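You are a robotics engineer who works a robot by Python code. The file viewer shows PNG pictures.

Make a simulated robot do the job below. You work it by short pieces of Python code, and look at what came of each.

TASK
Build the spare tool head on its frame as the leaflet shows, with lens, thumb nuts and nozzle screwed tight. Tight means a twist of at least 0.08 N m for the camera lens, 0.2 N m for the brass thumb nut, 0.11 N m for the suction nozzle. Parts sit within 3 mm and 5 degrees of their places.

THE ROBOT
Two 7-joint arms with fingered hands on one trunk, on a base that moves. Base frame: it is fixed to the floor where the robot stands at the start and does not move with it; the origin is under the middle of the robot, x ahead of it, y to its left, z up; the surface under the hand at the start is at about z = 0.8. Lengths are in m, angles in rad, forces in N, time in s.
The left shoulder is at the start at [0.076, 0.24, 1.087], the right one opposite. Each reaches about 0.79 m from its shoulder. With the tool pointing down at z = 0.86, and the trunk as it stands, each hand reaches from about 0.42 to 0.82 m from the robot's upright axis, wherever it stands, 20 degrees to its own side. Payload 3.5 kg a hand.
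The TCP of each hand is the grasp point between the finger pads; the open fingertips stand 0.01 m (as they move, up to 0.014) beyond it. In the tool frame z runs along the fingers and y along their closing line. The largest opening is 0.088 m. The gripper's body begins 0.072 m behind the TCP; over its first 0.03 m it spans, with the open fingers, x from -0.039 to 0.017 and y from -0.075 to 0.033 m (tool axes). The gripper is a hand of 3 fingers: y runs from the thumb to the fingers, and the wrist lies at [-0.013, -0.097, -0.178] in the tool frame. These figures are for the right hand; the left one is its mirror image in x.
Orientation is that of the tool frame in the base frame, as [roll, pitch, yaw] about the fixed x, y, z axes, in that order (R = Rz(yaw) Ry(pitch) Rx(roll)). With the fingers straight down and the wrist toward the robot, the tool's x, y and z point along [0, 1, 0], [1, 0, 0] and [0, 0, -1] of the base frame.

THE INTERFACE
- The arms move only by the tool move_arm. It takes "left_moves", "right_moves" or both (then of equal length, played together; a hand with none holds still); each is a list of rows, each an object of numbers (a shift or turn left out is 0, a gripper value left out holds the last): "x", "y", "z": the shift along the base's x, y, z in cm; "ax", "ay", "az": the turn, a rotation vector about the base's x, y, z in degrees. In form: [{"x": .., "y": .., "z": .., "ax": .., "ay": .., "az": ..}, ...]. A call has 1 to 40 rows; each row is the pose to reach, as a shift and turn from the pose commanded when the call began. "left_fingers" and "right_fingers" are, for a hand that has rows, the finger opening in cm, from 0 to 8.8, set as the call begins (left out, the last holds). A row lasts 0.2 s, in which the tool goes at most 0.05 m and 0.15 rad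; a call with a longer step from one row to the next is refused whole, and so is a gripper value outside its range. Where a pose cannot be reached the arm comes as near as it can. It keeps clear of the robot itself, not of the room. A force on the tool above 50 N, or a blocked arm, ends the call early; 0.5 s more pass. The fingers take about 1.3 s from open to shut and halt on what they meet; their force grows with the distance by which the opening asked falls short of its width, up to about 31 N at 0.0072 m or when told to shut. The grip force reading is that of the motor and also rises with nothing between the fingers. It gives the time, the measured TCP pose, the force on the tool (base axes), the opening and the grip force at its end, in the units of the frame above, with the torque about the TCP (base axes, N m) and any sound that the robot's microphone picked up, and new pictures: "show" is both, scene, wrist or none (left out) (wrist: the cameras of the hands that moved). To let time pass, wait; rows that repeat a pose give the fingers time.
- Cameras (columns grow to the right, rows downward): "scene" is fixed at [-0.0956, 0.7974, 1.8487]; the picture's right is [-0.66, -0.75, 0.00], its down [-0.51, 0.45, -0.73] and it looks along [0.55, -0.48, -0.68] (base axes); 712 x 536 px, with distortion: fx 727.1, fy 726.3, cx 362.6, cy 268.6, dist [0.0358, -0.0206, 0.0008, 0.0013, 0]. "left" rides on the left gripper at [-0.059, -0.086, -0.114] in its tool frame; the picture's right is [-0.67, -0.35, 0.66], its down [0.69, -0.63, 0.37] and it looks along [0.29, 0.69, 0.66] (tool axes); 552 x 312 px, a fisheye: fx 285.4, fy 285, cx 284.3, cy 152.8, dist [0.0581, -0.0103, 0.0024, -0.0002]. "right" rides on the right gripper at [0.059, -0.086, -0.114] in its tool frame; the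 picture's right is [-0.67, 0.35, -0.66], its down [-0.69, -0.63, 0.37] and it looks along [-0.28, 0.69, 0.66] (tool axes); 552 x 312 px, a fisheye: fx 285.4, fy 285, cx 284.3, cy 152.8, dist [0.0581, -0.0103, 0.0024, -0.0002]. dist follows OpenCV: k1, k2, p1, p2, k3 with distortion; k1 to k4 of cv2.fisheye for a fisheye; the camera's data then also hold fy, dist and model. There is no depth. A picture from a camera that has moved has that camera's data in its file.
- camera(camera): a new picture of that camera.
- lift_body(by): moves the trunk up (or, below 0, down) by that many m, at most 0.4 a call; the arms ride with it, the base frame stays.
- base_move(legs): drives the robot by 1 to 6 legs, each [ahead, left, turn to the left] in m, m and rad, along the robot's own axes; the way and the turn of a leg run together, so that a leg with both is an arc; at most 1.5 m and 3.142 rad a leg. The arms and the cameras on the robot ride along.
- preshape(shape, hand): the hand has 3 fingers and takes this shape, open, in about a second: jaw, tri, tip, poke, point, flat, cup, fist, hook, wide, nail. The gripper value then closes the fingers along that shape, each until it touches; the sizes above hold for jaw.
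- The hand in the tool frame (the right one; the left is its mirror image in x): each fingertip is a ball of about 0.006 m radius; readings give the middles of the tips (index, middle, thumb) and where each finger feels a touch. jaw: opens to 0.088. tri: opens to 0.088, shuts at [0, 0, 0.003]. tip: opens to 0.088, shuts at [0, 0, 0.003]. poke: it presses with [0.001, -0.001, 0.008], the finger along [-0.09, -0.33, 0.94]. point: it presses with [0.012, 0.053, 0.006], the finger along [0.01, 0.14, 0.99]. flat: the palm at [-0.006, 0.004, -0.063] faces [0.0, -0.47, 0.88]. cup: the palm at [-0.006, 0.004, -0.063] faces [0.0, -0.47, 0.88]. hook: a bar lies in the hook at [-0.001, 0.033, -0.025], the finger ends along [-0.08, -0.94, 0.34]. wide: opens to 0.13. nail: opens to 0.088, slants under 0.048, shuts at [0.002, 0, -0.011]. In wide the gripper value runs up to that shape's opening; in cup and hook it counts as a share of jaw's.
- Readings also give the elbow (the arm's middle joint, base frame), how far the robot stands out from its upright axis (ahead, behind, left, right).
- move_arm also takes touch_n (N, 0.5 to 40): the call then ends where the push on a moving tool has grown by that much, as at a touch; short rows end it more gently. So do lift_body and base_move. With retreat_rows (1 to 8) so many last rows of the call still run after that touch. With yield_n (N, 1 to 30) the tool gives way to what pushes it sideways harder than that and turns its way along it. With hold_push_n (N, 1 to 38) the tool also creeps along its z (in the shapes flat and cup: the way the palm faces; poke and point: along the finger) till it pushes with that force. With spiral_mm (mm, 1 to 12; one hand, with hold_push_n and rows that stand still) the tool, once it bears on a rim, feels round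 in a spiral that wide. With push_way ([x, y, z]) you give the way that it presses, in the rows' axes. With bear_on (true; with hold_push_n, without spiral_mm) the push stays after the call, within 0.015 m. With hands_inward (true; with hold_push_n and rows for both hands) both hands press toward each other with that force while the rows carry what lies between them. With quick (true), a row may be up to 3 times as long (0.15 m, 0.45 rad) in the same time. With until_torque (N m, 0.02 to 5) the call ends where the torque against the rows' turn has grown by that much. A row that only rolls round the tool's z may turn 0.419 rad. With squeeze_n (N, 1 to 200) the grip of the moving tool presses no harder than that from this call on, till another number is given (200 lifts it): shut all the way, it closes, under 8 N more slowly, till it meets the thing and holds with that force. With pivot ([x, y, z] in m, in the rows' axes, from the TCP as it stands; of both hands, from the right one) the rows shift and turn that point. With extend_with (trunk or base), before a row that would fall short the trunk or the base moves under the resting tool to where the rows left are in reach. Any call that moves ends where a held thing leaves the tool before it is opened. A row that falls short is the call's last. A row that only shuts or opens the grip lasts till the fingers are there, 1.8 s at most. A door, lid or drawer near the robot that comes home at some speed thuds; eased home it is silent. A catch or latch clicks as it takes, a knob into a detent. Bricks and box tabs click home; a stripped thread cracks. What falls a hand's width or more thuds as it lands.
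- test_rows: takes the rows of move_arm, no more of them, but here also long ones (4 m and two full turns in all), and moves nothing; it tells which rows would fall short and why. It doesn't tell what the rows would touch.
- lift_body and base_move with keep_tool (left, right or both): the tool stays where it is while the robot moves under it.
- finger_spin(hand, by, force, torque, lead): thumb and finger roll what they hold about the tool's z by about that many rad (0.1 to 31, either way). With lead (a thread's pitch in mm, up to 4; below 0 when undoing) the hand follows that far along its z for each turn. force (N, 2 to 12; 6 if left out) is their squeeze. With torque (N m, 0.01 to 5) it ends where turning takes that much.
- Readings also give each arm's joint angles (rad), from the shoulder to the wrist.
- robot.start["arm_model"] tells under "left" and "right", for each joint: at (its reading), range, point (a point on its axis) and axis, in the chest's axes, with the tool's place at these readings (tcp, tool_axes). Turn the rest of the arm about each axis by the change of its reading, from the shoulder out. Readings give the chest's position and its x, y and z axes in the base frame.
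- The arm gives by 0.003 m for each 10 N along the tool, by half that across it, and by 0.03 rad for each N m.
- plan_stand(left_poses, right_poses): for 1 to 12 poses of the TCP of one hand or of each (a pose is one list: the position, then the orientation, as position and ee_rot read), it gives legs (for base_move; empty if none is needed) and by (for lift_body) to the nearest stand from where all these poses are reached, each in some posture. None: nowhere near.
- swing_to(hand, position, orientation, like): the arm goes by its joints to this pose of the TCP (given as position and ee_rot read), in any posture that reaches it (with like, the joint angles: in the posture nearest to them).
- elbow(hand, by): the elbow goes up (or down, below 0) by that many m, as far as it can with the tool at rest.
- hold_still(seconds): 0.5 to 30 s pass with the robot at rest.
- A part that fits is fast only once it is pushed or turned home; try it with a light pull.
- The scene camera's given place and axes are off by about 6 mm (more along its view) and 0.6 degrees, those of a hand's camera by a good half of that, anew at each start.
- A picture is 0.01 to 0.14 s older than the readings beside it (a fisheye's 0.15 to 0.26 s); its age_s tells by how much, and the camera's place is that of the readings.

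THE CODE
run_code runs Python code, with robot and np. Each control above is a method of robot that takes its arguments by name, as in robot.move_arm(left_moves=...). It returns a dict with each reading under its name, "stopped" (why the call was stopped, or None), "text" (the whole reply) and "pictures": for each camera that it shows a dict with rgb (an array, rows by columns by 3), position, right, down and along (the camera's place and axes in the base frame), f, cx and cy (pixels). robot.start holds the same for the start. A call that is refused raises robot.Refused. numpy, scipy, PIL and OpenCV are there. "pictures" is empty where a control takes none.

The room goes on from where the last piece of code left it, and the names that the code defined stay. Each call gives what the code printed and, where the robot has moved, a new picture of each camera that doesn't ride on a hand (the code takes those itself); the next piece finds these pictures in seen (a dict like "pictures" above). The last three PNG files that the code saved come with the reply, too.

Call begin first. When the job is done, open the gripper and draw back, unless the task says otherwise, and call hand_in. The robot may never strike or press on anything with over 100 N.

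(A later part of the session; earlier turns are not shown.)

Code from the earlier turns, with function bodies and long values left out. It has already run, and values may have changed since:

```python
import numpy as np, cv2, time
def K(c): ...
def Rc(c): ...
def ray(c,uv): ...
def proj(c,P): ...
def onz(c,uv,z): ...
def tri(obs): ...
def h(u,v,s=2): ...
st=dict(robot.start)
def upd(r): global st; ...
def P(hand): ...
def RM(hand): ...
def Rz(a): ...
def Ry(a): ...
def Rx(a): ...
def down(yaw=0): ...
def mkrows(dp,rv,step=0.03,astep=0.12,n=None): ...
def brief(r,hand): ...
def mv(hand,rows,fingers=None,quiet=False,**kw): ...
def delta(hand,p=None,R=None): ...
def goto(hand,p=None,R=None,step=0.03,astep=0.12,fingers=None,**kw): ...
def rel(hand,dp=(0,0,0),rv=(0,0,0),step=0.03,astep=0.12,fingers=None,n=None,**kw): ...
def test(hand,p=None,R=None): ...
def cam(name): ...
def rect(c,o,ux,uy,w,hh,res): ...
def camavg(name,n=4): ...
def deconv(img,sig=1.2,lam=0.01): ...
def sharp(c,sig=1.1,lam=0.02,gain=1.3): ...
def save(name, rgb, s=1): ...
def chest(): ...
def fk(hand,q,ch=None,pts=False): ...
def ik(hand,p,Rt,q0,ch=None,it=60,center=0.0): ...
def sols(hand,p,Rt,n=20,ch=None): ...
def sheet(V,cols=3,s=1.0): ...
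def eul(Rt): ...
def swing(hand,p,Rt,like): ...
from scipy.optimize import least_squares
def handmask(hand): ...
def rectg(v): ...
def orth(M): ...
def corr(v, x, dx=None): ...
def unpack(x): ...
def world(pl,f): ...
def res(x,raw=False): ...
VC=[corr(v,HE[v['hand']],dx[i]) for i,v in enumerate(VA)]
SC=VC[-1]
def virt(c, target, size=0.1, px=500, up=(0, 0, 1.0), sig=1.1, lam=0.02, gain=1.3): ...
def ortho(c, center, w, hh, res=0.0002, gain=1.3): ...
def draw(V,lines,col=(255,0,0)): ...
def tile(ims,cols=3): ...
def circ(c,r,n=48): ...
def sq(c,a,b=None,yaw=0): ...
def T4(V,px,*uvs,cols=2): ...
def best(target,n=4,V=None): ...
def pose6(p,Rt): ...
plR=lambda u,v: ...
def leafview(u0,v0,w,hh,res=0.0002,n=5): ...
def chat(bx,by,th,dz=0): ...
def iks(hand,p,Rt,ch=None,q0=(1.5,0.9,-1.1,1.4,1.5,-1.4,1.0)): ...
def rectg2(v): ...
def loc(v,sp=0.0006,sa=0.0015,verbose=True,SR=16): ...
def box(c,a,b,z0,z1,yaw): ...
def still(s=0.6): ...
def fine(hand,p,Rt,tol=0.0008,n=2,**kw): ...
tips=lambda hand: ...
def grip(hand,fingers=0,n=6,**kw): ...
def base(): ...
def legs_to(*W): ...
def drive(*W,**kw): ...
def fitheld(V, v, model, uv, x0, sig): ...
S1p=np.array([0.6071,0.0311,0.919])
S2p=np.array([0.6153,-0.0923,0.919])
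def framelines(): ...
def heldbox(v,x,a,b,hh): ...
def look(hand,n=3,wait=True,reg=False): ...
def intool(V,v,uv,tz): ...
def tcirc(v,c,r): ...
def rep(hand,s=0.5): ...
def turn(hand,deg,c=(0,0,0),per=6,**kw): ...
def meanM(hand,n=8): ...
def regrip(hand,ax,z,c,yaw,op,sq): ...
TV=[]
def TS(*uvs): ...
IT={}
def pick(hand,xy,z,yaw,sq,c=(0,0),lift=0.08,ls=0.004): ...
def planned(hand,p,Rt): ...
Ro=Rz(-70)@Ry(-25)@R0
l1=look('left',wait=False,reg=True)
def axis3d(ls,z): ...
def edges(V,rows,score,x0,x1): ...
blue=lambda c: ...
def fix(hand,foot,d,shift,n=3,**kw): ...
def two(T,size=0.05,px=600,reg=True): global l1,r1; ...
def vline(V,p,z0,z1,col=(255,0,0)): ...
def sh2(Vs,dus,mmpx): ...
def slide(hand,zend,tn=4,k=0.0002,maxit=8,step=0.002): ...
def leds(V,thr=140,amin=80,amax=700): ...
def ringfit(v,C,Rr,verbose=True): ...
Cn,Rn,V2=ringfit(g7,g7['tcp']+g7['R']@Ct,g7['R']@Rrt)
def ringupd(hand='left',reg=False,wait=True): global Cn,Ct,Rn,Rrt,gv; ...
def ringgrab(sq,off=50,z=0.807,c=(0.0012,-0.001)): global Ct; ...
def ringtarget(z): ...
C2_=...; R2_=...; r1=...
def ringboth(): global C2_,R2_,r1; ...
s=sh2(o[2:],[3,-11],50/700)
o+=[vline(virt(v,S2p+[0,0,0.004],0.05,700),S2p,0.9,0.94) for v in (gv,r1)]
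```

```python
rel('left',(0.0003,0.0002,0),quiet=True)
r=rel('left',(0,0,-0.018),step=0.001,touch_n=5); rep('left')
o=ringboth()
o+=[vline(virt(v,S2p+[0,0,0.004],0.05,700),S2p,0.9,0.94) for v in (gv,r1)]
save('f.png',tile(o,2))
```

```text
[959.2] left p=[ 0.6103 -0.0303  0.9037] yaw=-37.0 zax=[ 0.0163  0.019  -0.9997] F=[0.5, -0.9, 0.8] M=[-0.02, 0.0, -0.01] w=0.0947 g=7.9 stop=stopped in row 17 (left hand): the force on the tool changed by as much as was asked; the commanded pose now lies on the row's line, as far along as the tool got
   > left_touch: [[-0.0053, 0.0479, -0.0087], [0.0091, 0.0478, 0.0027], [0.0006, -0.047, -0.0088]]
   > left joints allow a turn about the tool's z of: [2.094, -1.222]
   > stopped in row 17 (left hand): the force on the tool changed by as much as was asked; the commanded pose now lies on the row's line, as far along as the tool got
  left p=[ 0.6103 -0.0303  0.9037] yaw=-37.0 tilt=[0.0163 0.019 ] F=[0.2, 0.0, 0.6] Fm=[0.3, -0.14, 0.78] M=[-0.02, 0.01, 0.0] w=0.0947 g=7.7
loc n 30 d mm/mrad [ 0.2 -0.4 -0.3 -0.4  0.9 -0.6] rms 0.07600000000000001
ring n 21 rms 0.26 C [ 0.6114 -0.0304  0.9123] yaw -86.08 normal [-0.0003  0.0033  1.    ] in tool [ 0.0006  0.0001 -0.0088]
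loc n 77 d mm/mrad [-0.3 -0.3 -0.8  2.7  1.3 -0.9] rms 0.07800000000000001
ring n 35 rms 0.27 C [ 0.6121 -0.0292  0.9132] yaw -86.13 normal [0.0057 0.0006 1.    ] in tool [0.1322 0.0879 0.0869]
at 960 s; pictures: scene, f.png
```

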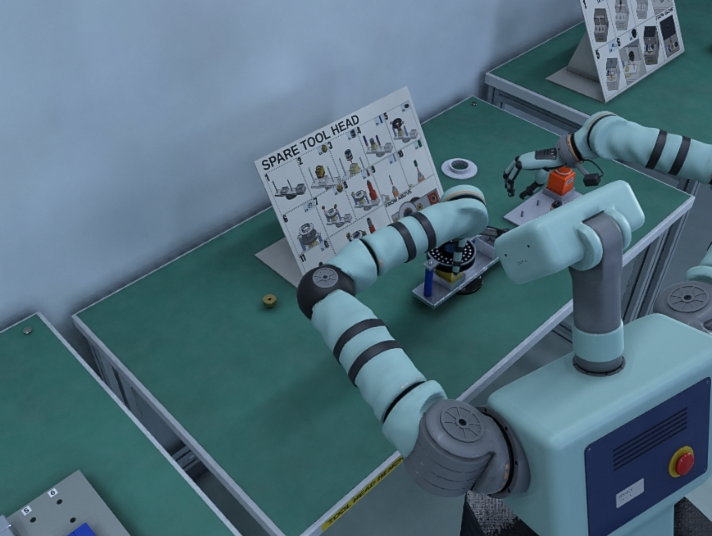

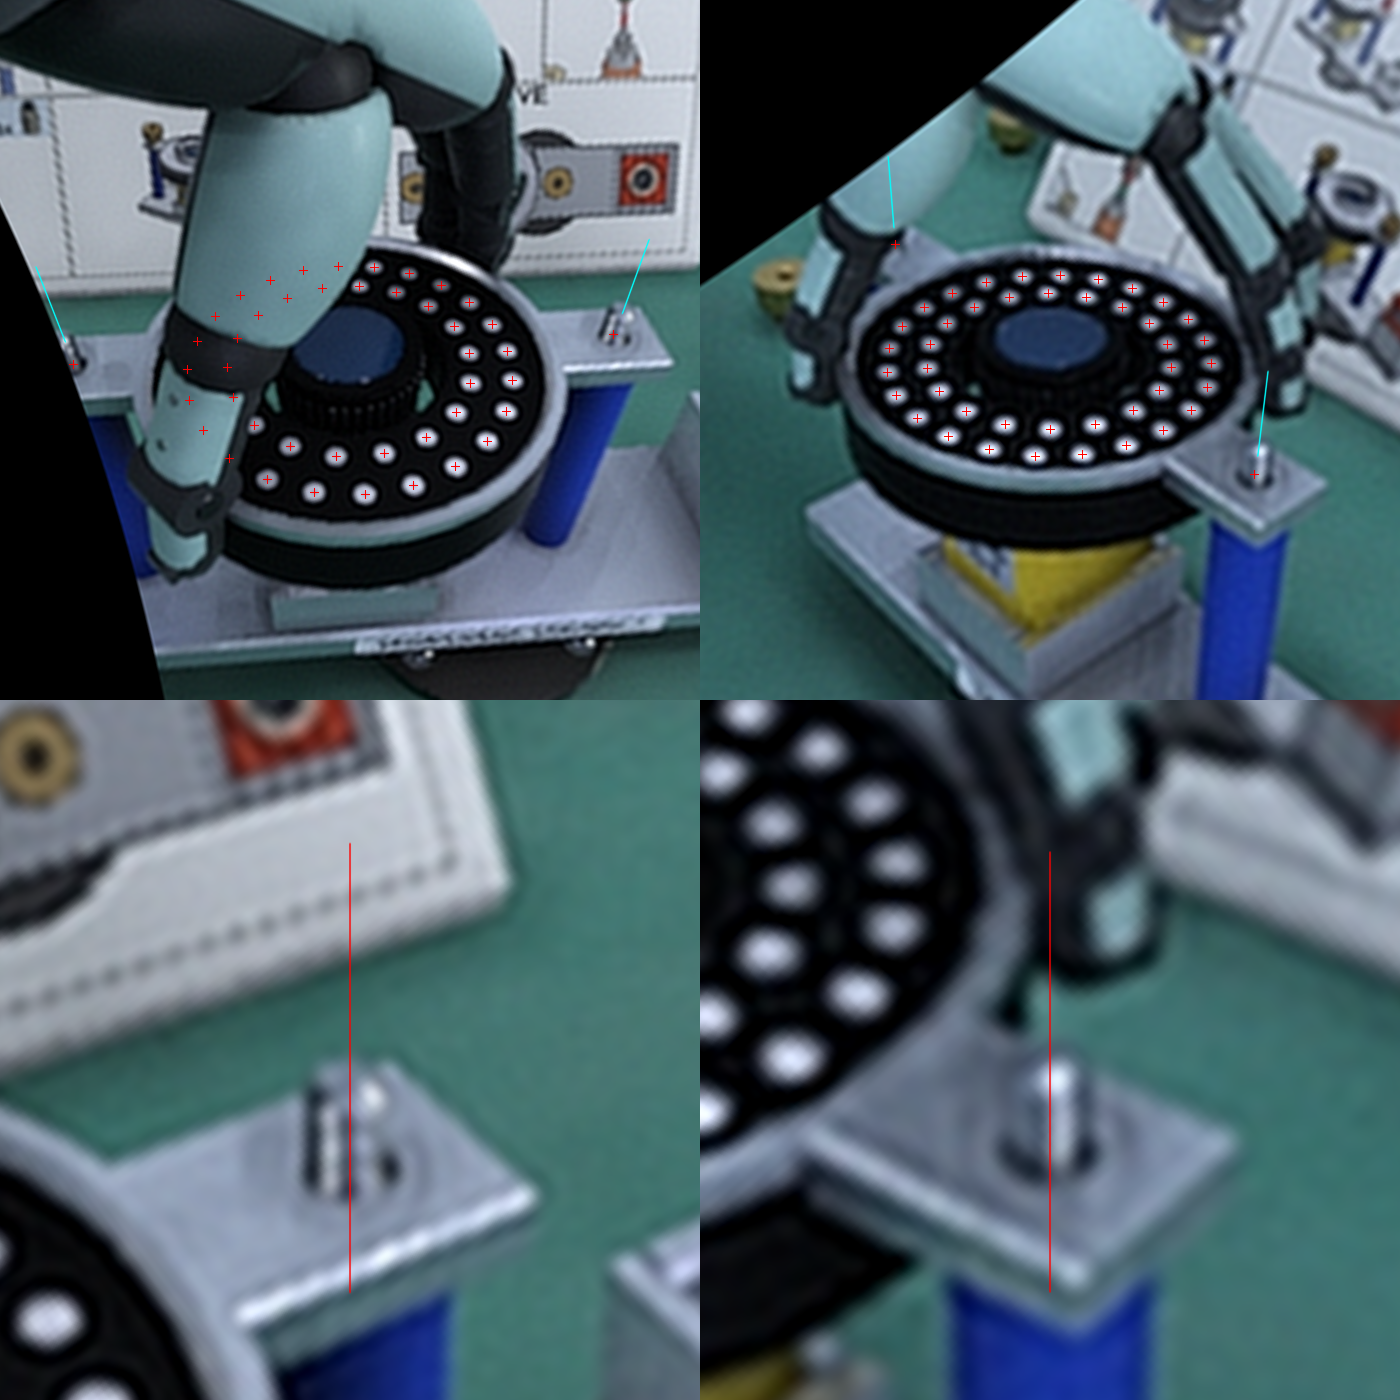

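```python
grip('left',11.0,n=6,quiet=True)
Cw,Rw=Cn.copy(),Rn.copy()
rel('left',(0,0,0.05),step=0.008,quiet=True)
gv=look('left',reg=True); Cw,Rw,V=ringfit(gv,Cw,Rw)
goto('left',(0.62,0.2,1.02),down(-15),quiet=True)
goto('left',(0.60,0.42,1.04),down(0),quiet=True)
upd(robot.preshape(shape='tri',hand='left'))
r1=look('right',reg=True); ringfit(r1,Cw,Rw)
tg=np.array([0.895,-0.365,0.81])
vs=[TV[0],TV[4],VC[4],VC[9],VC[3],SC]
ims=[virt(v,tg,0.13,500) for v in vs]
save('f.png',tile(ims,3))
```

```text
loc n 20 d mm/mrad [ 0.3 -0.2 -0.6 -0.8  1.6  0.1] rms 0.062
ring n 42 rms 0.32 C [ 0.6112 -0.0303  0.9125] yaw -85.95 normal [-0.0045  0.0002  1.    ] in tool [ 0.0004 -0.0001  0.0405]
loc n 85 d mm/mrad [-0.4 -0.2 -0.4  1.6  0.5 -0.2] rms 0.08000000000000002
ring n 42 rms 0.26 C [ 0.6124 -0.0297  0.913 ] yaw -85.93 normal [ 0.0014 -0.0003  1.    ] in tool [0.1312 0.0872 0.0869]
at 972 s; pictures: scene, f.png
```

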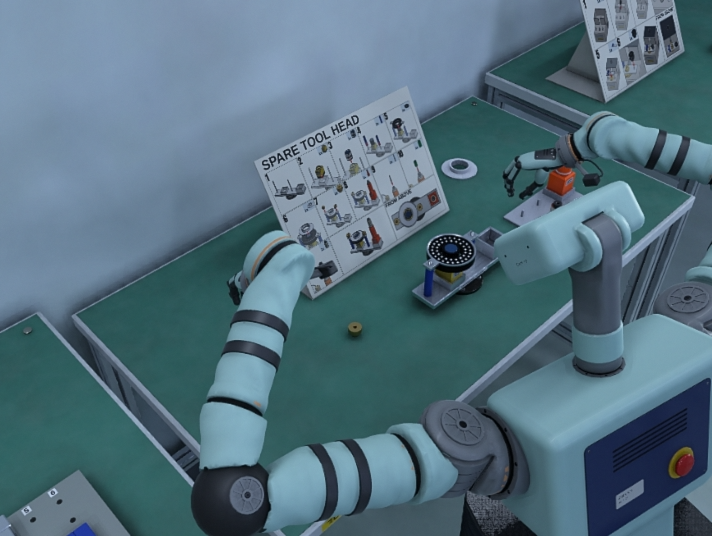

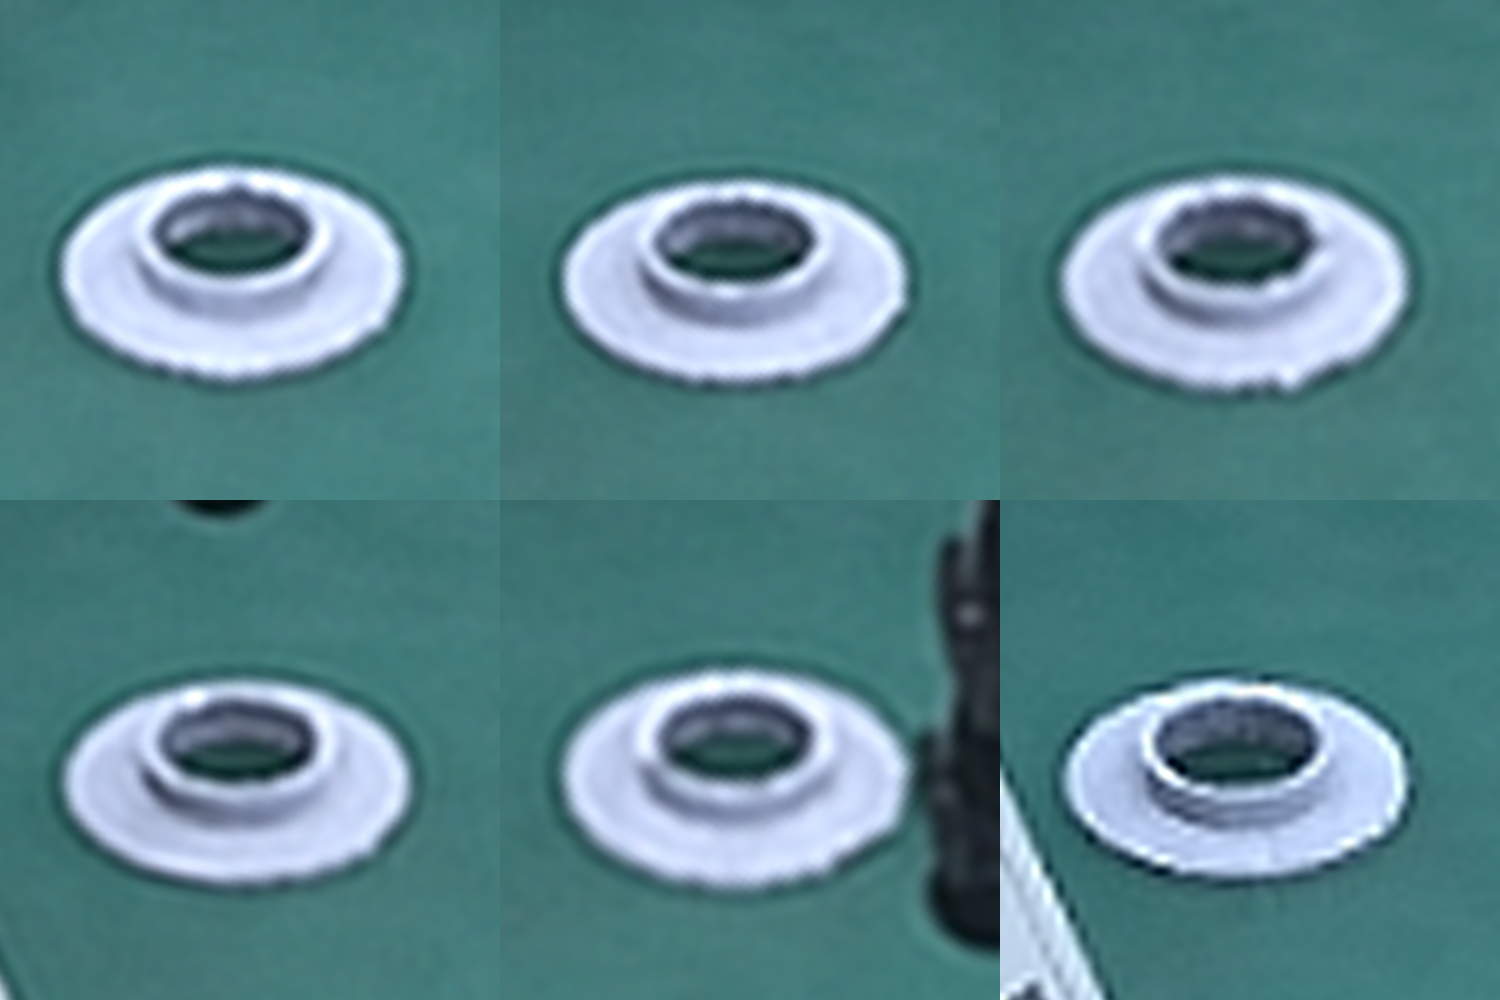

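```python
DC,e=T4(ims,500,(233,232),(735,241),(1236,240),(239,742),(735,738),(1236,741),cols=3); print(DC,e)
def segd(p,a,b):
    t=np.clip((p-a)@(b-a)/((b-a)@(b-a)),0,1); return np.linalg.norm(p-(a+t*(b-a)))
def armclear(hand,q,obs,ch=None):
    p,Rt,O,Aa=fk(hand,q,ch,True); pts=[O[1],O[3],O[5],O[6]]
    return [round(min(segd(np.array(o),pts[i],pts[i+1]) for i in range(3)),3) for o in obs]
cp,cR=chest(); bx,by,bt=base(); cp=Rz(-np.degrees(bt))@(cp-[bx,by,0]); cR=Rz(-np.degrees(bt))@cR; print(cp)
for b in [(0.13,0.0,10),(0.13,-0.05,10),(0.12,-0.05,20),(0.12,0.0,20),(0.12,-0.1,20)]:
    for yaw in (-25,-10):
        q,e,m,el=iks('right',(DC[0],DC[1],0.812),down(yaw),chat(*b)); print(b,yaw,q,e,m,el,armclear('right',q,[IT['otop']],chat(*b)))
```

```text
[ 0.8955 -0.3609  0.8144] [0.6 0.6 0.2 0.5 0.4 0.5]
[ 0.0762 -0.0044  1.0087]
(0.13, 0.0, 10) -25 [ 1.35  1.3  -0.94  1.23  1.4  -1.36  1.34] 0.0 1.2 [ 0.53 -0.42  0.99] [np.float64(0.086)]
(0.13, 0.0, 10) -10 [ 1.28  1.32 -0.85  1.21  1.48 -1.22  0.95] 0.0 1.18 [ 0.52 -0.43  0.99] [np.float64(0.071)]
(0.13, -0.05, 10) -25 [ 1.41  1.25 -0.99  1.29  1.38 -1.44  1.49] 0.0 1.22 [ 0.54 -0.45  0.99] [np.float64(0.064)]
(0.13, -0.05, 10) -10 [ 1.34  1.28 -0.91  1.29  1.43 -1.28  1.12] 0.0 1.22 [ 0.53 -0.46  0.99] [np.float64(0.051)]
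(0.12, -0.05, 20) -25 [ 1.22  1.55 -0.95  1.4   1.45 -1.32  1.49] 0.0 1.02 [ 0.54 -0.45  1.02] [np.float64(0.076)]
(0.12, -0.05, 20) -10 [ 1.13  1.58 -0.88  1.39  1.52 -1.12  1.1 ] 0.0 0.98 [ 0.53 -0.46  1.02] [np.float64(0.064)]
(0.12, 0.0, 20) -25 [ 1.13  1.6  -0.91  1.32  1.49 -1.21  1.33] 0.0 0.97 [ 0.53 -0.41  1.02] [np.float64(0.096)]
(0.12, 0.0, 20) -10 [ 1.04  1.62 -0.83  1.29  1.61 -1.04  0.92] 0.0 0.94 [ 0.52 -0.42  1.02] [np.float64(0.083)]
(0.12, -0.1, 20) -25 [ 1.3   1.47 -1.    1.45  1.43 -1.43  1.63] 0.0 1.06 [ 0.56 -0.48  1.01] [np.float64(0.055)]
(0.12, -0.1, 20) -10 [ 1.22  1.52 -0.92  1.45  1.46 -1.23  1.27] 0.0 1.05 [ 0.55 -0.49  1.01] [np.float64(0.048)]
at 972 s; pictures: none, as the robot has not moved
```

```python
for b in [(0.12,0.06,18),(0.12,0.1,20),(0.13,0.06,15)]:
    for yaw in (-35,-25):
        q,e,m,el=iks('right',(DC[0],DC[1],0.812),down(yaw),chat(*b),q0=(1.8,1.3,-1.4,1.2,1.6,-1.4,1.3)); print(b,yaw,q,e,m,el,armclear('right',q,[IT['otop']],chat(*b)))
print(st['right_joint angles'],st['left_joint angles'])
```

```text
(0.12, 0.06, 18) -35 [ 1.3   1.57 -1.12  1.16  1.53 -1.2   1.36] 0.0 1.0 [ 0.53 -0.35  1.03] [np.float64(0.133)]
(0.12, 0.06, 18) -25 [ 1.25  1.6  -1.09  1.16  1.59 -1.07  1.1 ] 0.0 0.97 [ 0.52 -0.36  1.03] [np.float64(0.122)]
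(0.12, 0.1, 20) -35 [ 1.2   1.63 -1.09  1.06  1.61 -1.09  1.19] 0.0 0.93 [ 0.52 -0.31  1.03] [np.float64(0.152)]
(0.12, 0.1, 20) -25 [ 1.15  1.65 -1.05  1.05  1.71 -0.98  0.91] 0.0 0.91 [ 0.52 -0.32  1.03] [np.float64(0.142)]
(0.13, 0.06, 15) -35 [ 1.34  1.51 -1.12  1.19  1.5  -1.24  1.4 ] 0.0 1.05 [ 0.53 -0.36  1.02] [np.float64(0.127)]
(0.13, 0.06, 15) -25 [ 1.3   1.54 -1.09  1.19  1.55 -1.12  1.15] 0.0 1.02 [ 0.52 -0.37  1.02] [np.float64(0.118)]
[1.63, 1.7, -1.038, 1.916, 2.244, -0.908, 0.051] [2.012, 1.979, -1.075, 2.157, 2.22, -1.792, 1.433]
at 972 s; pictures: none, as the robot has not moved
```

```python
goto('right',(0.56,-0.22,1.07),down(-15),quiet=True)
upd(robot.preshape(shape='tri',hand='right'))
print(st['right_joint angles'])
drive((0.05,0.06,18),(0.12,0.06,18))
goto('right',(0.72,-0.28,1.06),down(-25),quiet=True); print(st['right_joint angles'],st['right_elbow'])
goto('right',(0.86,-0.35,1.0),down(-28),quiet=True); print(st['right_joint angles'],st['right_elbow'],armclear('right',st['right_joint angles'],[IT['otop']]))
goto('right',(DC[0],DC[1]-0.01,0.92),down(-28),step=0.015,fingers=6.5,quiet=True); print(st['right_joint angles'],st['right_elbow'],armclear('right',st['right_joint angles'],[IT['otop']]))
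fine('right',(DC[0],DC[1],0.86),down(-28),step=0.012); print(st['right_joint angles'],st['right_elbow'],armclear('right',st['right_joint angles'],[IT['otop']]))
f1=look('right',wait=False)
V=virt(f1,DC,0.13,700,gain=1.0)
save('f.png',draw(V,[circ(DC,0.025),circ(DC,0.021),circ((DC[0],DC[1],0.803),0.044)]+[[t] for t in tips('right')])['rgb'])
```

```text
[2.136, 1.59, -1.14, 1.929, 2.176, -1.906, 1.546]
base [0.1262 0.0558 0.308 ] stop None L [0.4593 0.5336 1.0414] R [ 0.719  -0.0496  1.07  ] out [0.598, 0.264, 0.591, 0.548]
[2.014, 2.037, -1.162, 1.871, 2.121, -2.044, 1.674] [0.4089, -0.3982, 1.1096]
[1.916, 1.74, -1.353, 1.229, 1.838, -1.609, 1.21] [0.4933, -0.3606, 1.1065] [np.float64(0.215)]
[1.714, 1.662, -1.393, 1.103, 1.761, -1.292, 1.091] [0.5154, -0.349, 1.0799] [np.float64(0.167)]
[989.5] right p=[ 0.8937 -0.3611  0.861 ] yaw=-28.2 zax=[ 0.0005 -0.0003 -1.    ] F=[0.6, 0.5, 0.3] M=[0.0, -0.02, -0.01] w=0.0669 g=0.1 stop=None
[1.597, 1.655, -1.419, 1.185, 1.684, -1.145, 1.168] [0.5151, -0.3551, 1.0665] [np.float64(0.145)]
at 990 s; pictures: scene, f.png
```

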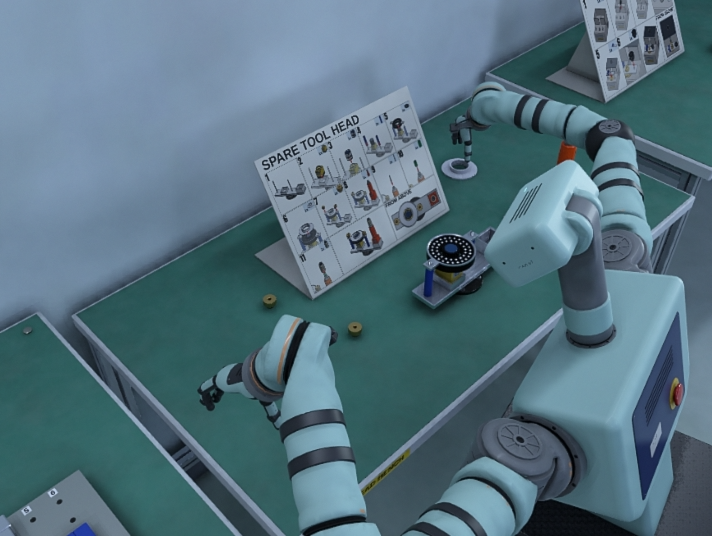

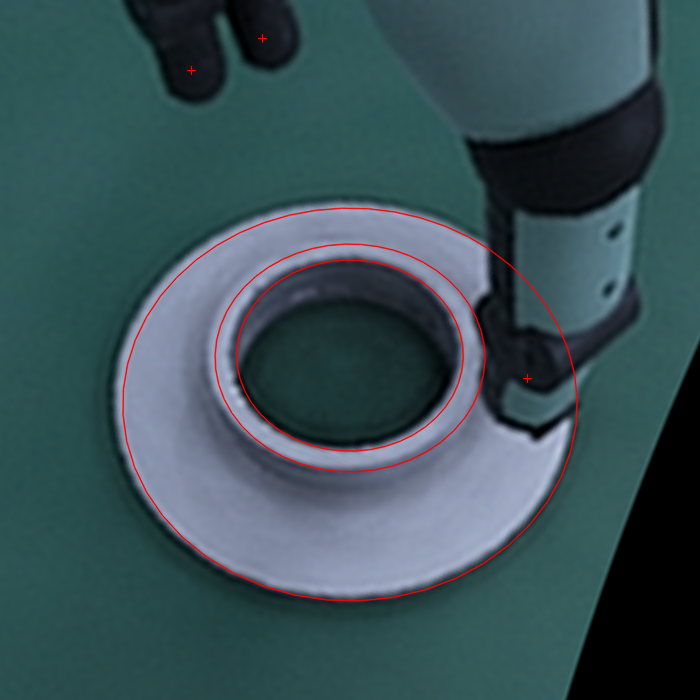

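```python
DC=DC+[0.0008,0.0003,0]; Rt=down(-28); p=DC-Rt@np.array([0,-0.001,0])
goto('right',(p[0],p[1],0.826),Rt,step=0.006,quiet=True,touch_n=4); rep('right'); print(armclear('right',st['right_joint angles'],[IT['otop']]))
r=rel('right',(0,0,-0.02),step=0.001,touch_n=2,quiet=True); rep('right')
rel('right',(0,0,0.0008),quiet=True)
grip('right',0,n=8,squeeze_n=8,quiet=True); r=rep('right',0.6); print(r.get('right_touch'),st['right_fingertips']); GZ=P('right')[2]
f2=look('right',wait=False)
r=rel('right',(0,0,0.012),step=0.0015,quiet=True); r=rep('right',3); print(r.get('right_touch'))
f3=look('right',wait=False)
ims=[virt(v,v['tcp'],0.12,700,gain=1.0) for v in (f2,f3)]
save('f.png',tile(ims,2))
```

```text
right p=[ 0.8976 -0.3632  0.8229] yaw=-27.8 tilt=[-0.0004 -0.002 ] F=[-0.4, 1.0, -0.1] Fm=[-0.03, 0.17, 0.02] M=[-0.01, -0.02, 0.02] w=0.0669 g=0.0
[np.float64(0.134)]
  right p=[ 0.8981 -0.3626  0.8137] yaw=-27.8 tilt=[-0.0004 -0.002 ] F=[0.1, 1.4, 0.4] Fm=[0.04, -0.01, 0.56] M=[-0.02, 0.0, 0.0] w=0.0666 g=0.0
  right p=[ 0.8974 -0.3638  0.8154] yaw=-27.8 tilt=[-0.0004 -0.002 ] F=[-0.5, 0.1, -0.7] Fm=[0.15, -0.3, -0.23] M=[0.0, 0.02, -0.02] w=0.0436 g=8.0
[[0.0056, 0.0225, 0.0028], [-0.0058, 0.0222, 0.0022], [0.0015, -0.0252, 0.0036]] [[0.0075, 0.0268, 0.0026], [-0.007, 0.0261, 0.0031], [0.0011, -0.0299, 0.0029]]
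  right p=[ 0.8976 -0.3613  0.8278] yaw=-27.8 tilt=[-0.0015 -0.0015] F=[-0.3, -0.9, -0.8] Fm=[0.05, 0.14, -0.23] M=[0.0, 0.03, 0.01] w=0.0433 g=8.4
[[0.0052, 0.0227, 0.0033], [-0.006, 0.0223, 0.0036], [0.0003, -0.0258, 0.0029]]
at 1004 s; pictures: scene, f.png
```

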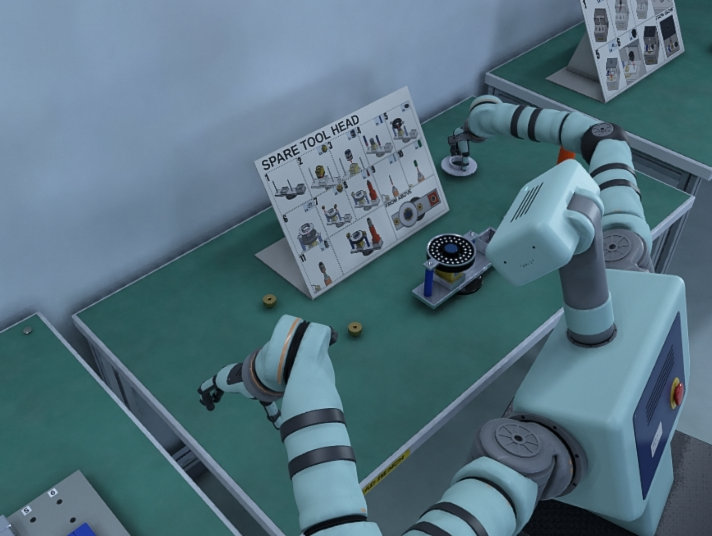

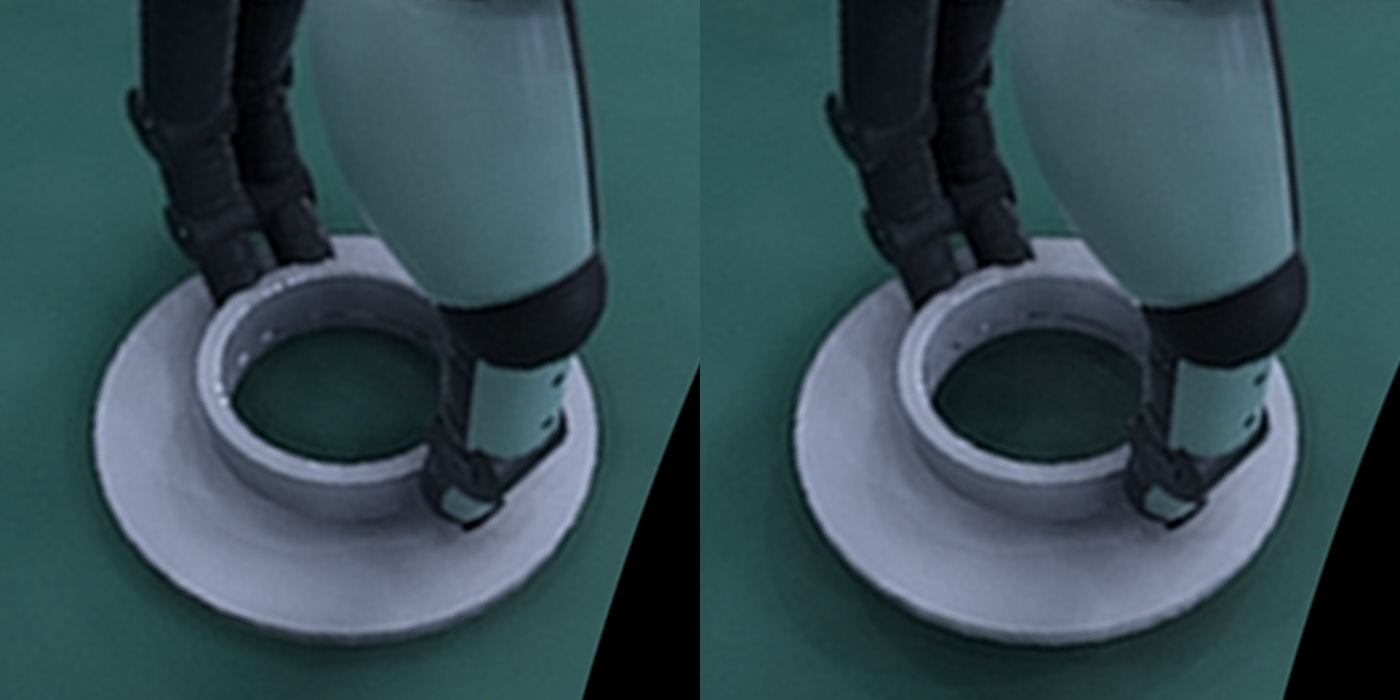

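```python
def fitcirc(V,uv,z0,r0,zfix=None):
    uv=np.array(uv,float)
    def fn(x):
        Pw=onz(V,uv,x[3]); return np.r_[(np.hypot(*(Pw[:,:2]-x[:2]).T)-x[2])*1000,(x[3]-z0)*1e4]
    c0=onz(V,uv,z0).mean(0); s=least_squares(fn,[c0[0],c0[1],r0,z0],x_scale=0.001); return s.x,s.fun.round(2)
x,e=fitcirc(ims[0],[(95,430),(598,430),(345,633),(345,235),(150,540),(545,545),(160,305)],f2['tcp'][2]-0.0105,0.044); print(x,e,f2['R'].T@(np.r_[x[:2],x[3]]-f2['tcp']))
x,e=fitcirc(ims[0],[(197,370),(340,260),(345,482),(240,445),(245,287),(420,467)],f2['tcp'][2]+0.001,0.025); print(x,e,f2['R'].T@(np.r_[x[:2],x[3]]-f2['tcp']))
goto('right',(0.89,-0.35,1.0),down(-28),step=0.015,quiet=True)
goto('right',(0.74,-0.27,1.03),down(-15),step=0.02,quiet=True)
goto('right',(0.72,-0.10,1.03),down(10),step=0.02,quiet=True); rep('right'); print(st['right_joint angles'])
drive((0.0,0.0,18),(0.0,0.0,0))
rep('right')
```

```text
[ 0.8968 -0.3622  0.0436  0.8052] [ 0.89  0.35  0.73 -0.06 -1.03 -0.62 -0.26  0.  ] [ 0.0013 -0.0014  0.0105]
[ 0.8968 -0.3611  0.0246  0.8167] [ 0.16 -0.31  0.08 -0.45  0.34  0.19  0.  ] [ 0.0023 -0.0019 -0.001 ]
  right p=[ 0.7188 -0.0981  1.0325] yaw=10.2 tilt=[-0.0021  0.0027] F=[-0.4, 0.0, 0.1] Fm=[0.17, 0.31, -0.7] M=[0.0, 0.01, 0.01] w=0.0432 g=8.0
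[2.018, 1.772, -1.161, 2.03, 2.091, -1.731, 1.426]
base [-0.0012  0.0006 -0.005 ] stop None L [0.4627 0.3544 1.0419] R [ 0.5172 -0.328   1.0316] out [0.574, 0.26, 0.591, 0.577]
  right p=[ 0.5172 -0.328   1.0316] yaw=-7.6 tilt=[-0.0012  0.0032] F=[-0.3, -0.3, -0.1] Fm=[0.27, -0.17, -0.14] M=[-0.03, 0.02, -0.02] w=0.0432 g=7.5
at 1016 s; pictures: scene
```

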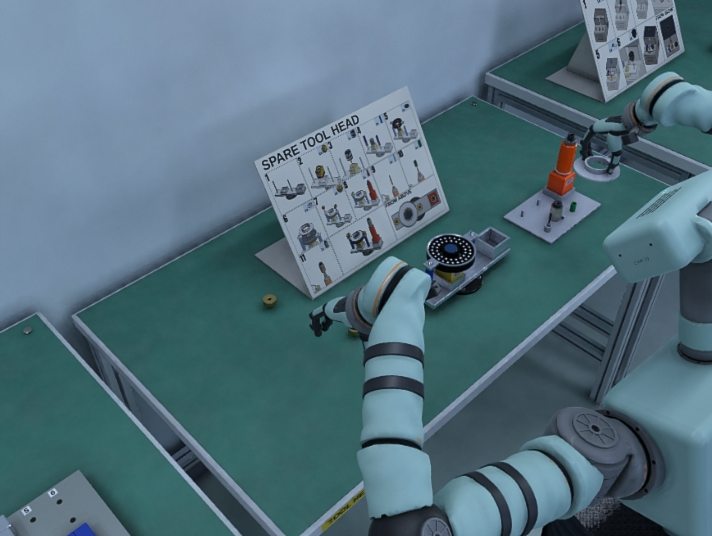

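```python
goto('left',(0.60,0.28,1.02),down(-30),fingers=1.0,quiet=True)
goto('left',(0.68,0.175,0.975),Ro,quiet=True); print(st['left_joint angles'],st['left_elbow'])
dc=np.array([0.0015,-0.0016,0]); Rt=down(20); RCW=np.array([0.6115,-0.0303,0.9125]); p=RCW-Rt@dc
goto('right',(p[0],p[1],0.98),Rt,step=0.02,quiet=True)
fine('right',(p[0],p[1],0.938),Rt,step=0.008)
T=RCW+[0,0,0.005]
ims=two(T,0.12,800)
ims=[virt(v,T,0.12,800,gain=1.0) for v in (r1,l1)]
save('f.png',tile([draw(draw(V,[circ(RCW,0.048)]),[tcirc(r1,dc+[0,0,0.0105],0.0436)],(0,255,255)) for V in ims],2))
print(r1['tcp']+r1['R']@(dc+[0,0,0.0155])-RCW)
```

```text
[1.532, 1.08, -0.724, 1.206, 2.527, -1.323, -0.478] [0.371, 0.4175, 1.009]
[1028.5] right p=[ 0.613  -0.0311  0.9364] yaw=20.0 zax=[-0.0053  0.0013 -1.    ] F=[-0.8, -0.1, -0.8] M=[-0.01, 0.01, 0.01] w=0.0432 g=8.0 stop=None
   > right_touch: [[0.0061, 0.0229, 0.0032], [-0.0054, 0.0226, 0.003], [0.0016, -0.0264, 0.0033]]
loc n 51 d mm/mrad [-0.5 -0.4 -0.   0.9  0.4  0.1] rms 0.062
loc n 28 d mm/mrad [ 0.3 -0.3 -0.1  2.6  0.2  0.3] rms 0.296
[-0.0006 -0.0004  0.0081]
at 1029 s; pictures: scene, f.png
```

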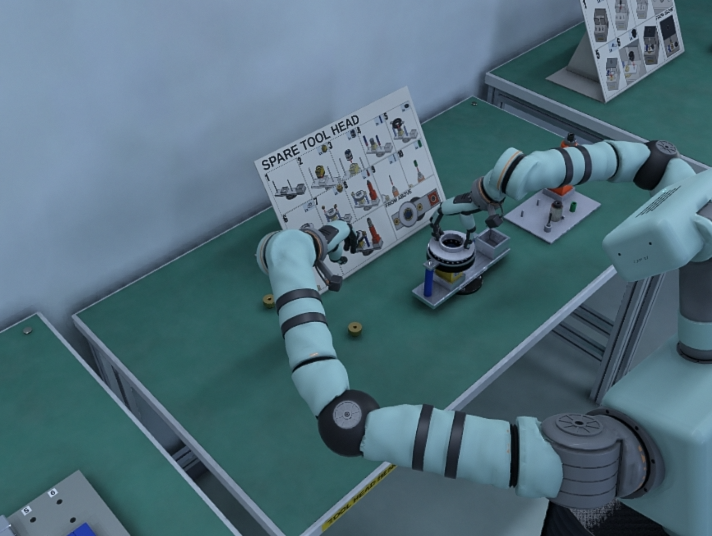

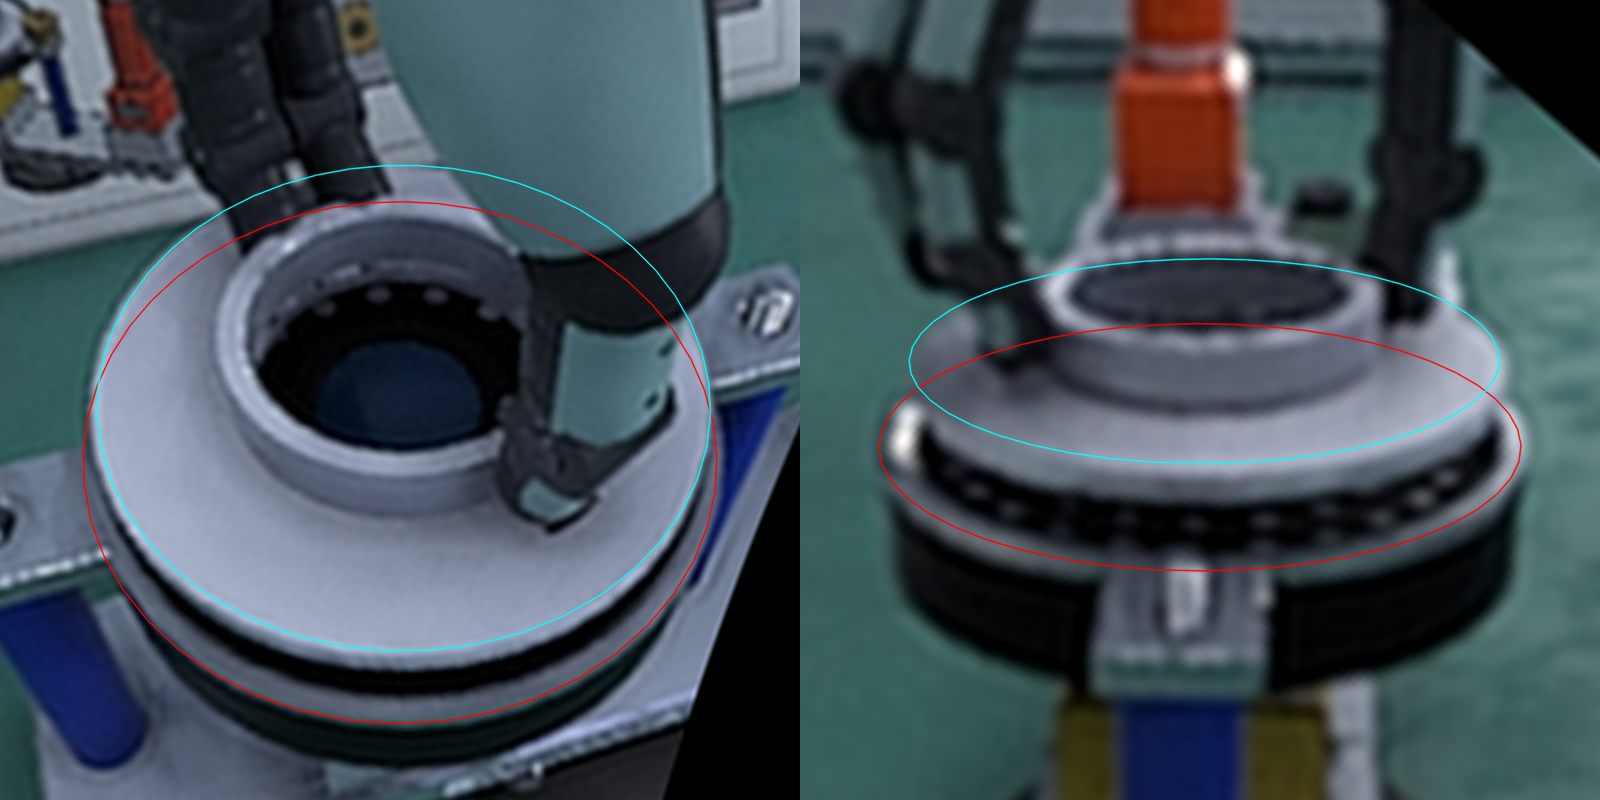

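```python
rel('right',sh2(ims,[-1,-6],120/800)+[0,0,-0.002],n=2,quiet=True)
r=rel('right',(0,0,-0.016),step=0.001,touch_n=2.5); rep('right')
ims=two(T,0.12,800)
ims=[virt(v,T,0.12,800,gain=1.0) for v in (r1,l1)]
save('f.png',tile(ims,2))
print(r1['tcp']+r1['R']@(dc+[0,0,0.0155])-RCW)
```

```text
[1032.7] right p=[ 0.6147 -0.0322  0.9255] yaw=20.0 zax=[-0.0053  0.0013 -1.    ] F=[-1.0, -0.4, 0.0] M=[-0.01, 0.01, 0.0] w=0.0432 g=8.3 stop=stopped in row 12 (right hand): the force on the tool changed by as much as was asked; the commanded pose now lies on the row's line, as far along as the tool got
   > right_touch: [[0.0062, 0.0237, 0.0027], [-0.0056, 0.0216, 0.0029], [0.0014, -0.026, 0.0028]]
   > right joints allow a turn about the tool's z of: [1.745, -1.92]
   > heard: snap
   > stopped in row 12 (right hand): the force on the tool changed by as much as was asked; the commanded pose now lies on the row's line, as far along as the tool got
  right p=[ 0.6147 -0.0323  0.9254] yaw=20.0 tilt=[-0.0053  0.0013] F=[0.6, -0.4, 1.1] Fm=[-0.72, -0.09, 0.62] M=[-0.01, -0.03, -0.04] w=0.0428 g=7.6
loc n 49 d mm/mrad [ 0.  -0.4  0.1  1.9  0.2 -0.6] rms 0.062
loc n 28 d mm/mrad [ 0.2 -0.2 -0.2  2.5  0.2  0.4] rms 0.292
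[ 0.001  -0.0009 -0.0025]
at 1034 s; pictures: scene, f.png
```

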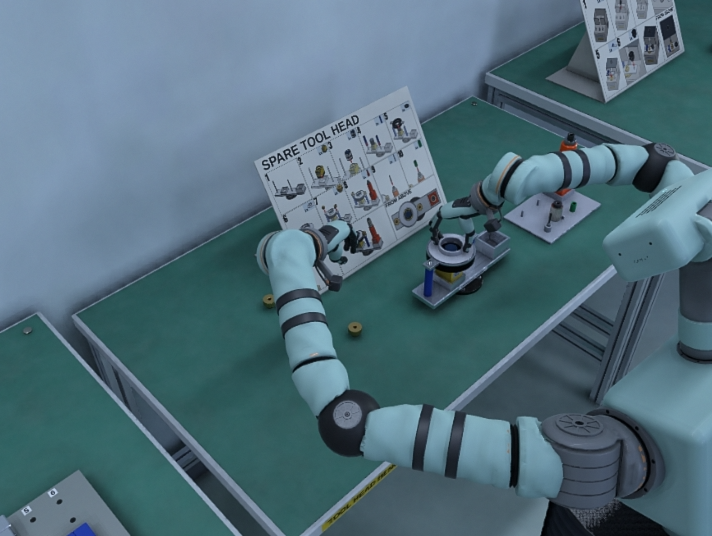

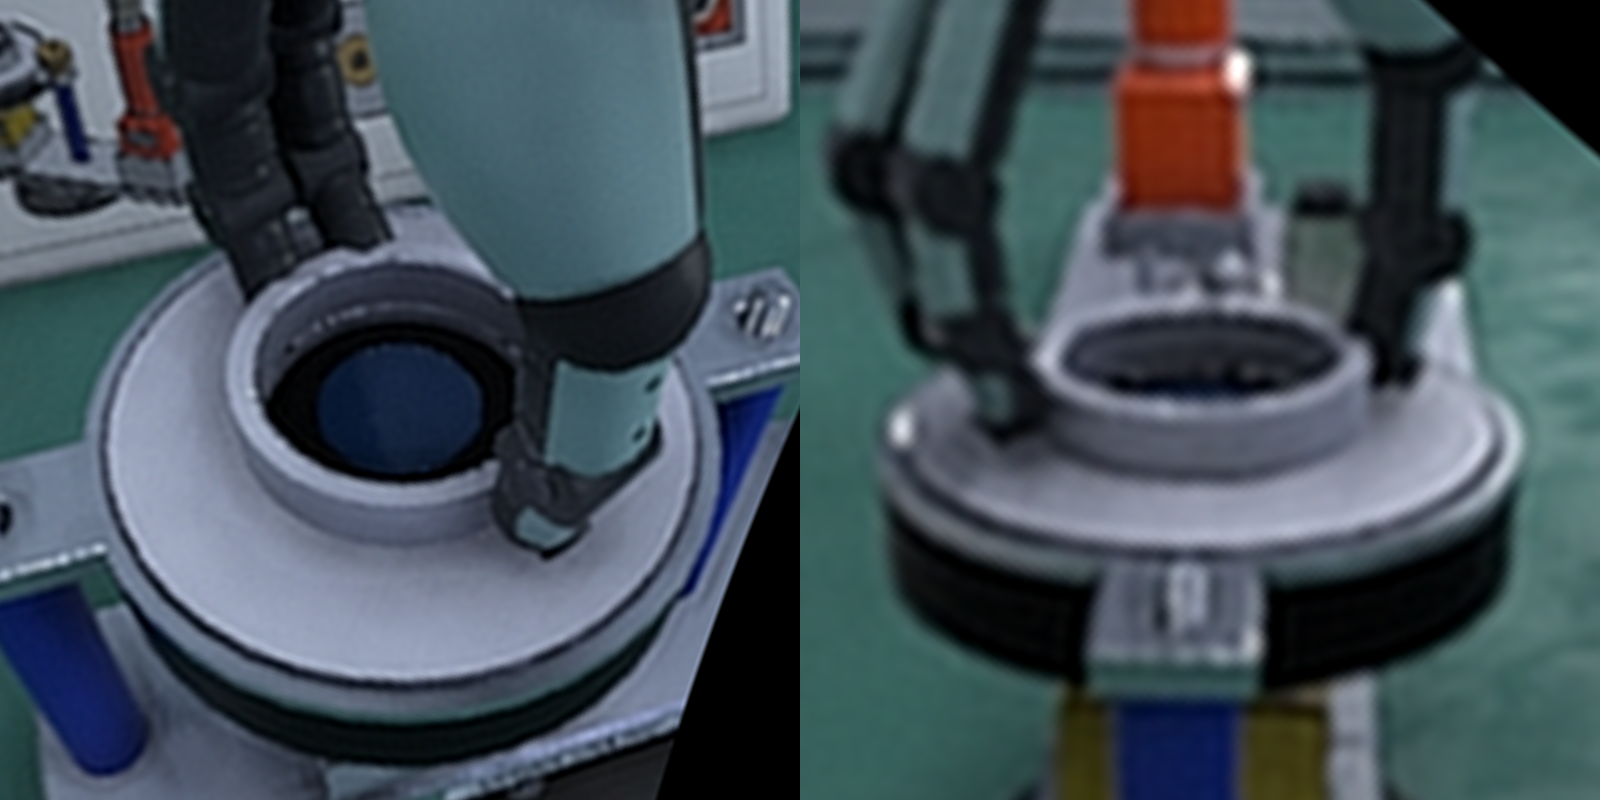

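```python
def upd(r):
    for k,v in r.items():
        if k not in('pictures',): st[k]=v
    for l in r.get('text','').split('\n'):
        if 'heard' in l: print('!!!',r.get('t'),l)
    return r
mv('right',[dict(x=0)]*8,hold_push_n=5,quiet=True); rep('right')
mv('right',[dict(x=0)]*8,hold_push_n=1,quiet=True); rep('right')
for i in range(3):
    rel('right',(0,0,0.0008),quiet=True); r=rep('right',0.8)
    if r['right_mean force'][2]<-1.0: break
mv('right',[dict(x=0)]*8,hold_push_n=2,quiet=True); rep('right')
grip('right',6.5,n=5,quiet=True)
rel('right',(0,0,0.05),step=0.01,quiet=True)
ims=two(T,0.16,800)
ims=[virt(v,T,0.16,800,gain=1.0) for v in (r1,l1)]
save('f.png',tile(ims,2))
```

```text
right p=[ 0.6139 -0.0313  0.9248] yaw=20.0 tilt=[-0.0019  0.0036] F=[-0.4, 0.4, 4.7] Fm=[-0.18, -0.05, 5.35] M=[-0.02, -0.07, -0.01] w=0.0425 g=7.8
  right p=[ 0.6158 -0.0306  0.9246] yaw=20.0 tilt=[-0.0029  0.0032] F=[-0.4, -0.2, 1.3] Fm=[-0.02, -0.16, 1.05] M=[0.02, -0.03, 0.03] w=0.0424 g=7.9
  right p=[ 0.6134 -0.0303  0.9256] yaw=20.0 tilt=[-0.0029  0.0032] F=[-1.2, 0.5, -0.8] Fm=[-0.02, 0.04, -0.37] M=[-0.04, -0.02, 0.01] w=0.0424 g=7.9
  right p=[ 0.6131 -0.0309  0.9252] yaw=19.8 tilt=[-0.0041  0.0038] F=[1.1, 0.3, -2.8] Fm=[0.13, 0.08, -2.23] M=[0.0, -0.03, -0.01] w=0.0424 g=8.0
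  right p=[ 0.6146 -0.0301  0.9243] yaw=19.8 tilt=[-0.0032  0.0042] F=[1.6, -1.2, 2.5] Fm=[0.52, -0.06, 2.64] M=[0.04, -0.03, 0.02] w=0.0424 g=8.3
loc n 51 d mm/mrad [ 0.  -0.5  0.1 -0.7  0.   0.3] rms 0.057999999999999996
loc n 28 d mm/mrad [ 0.1 -0.3 -0.2  2.4  0.4 -0. ] rms 0.29
at 1047 s; pictures: scene, f.png
```

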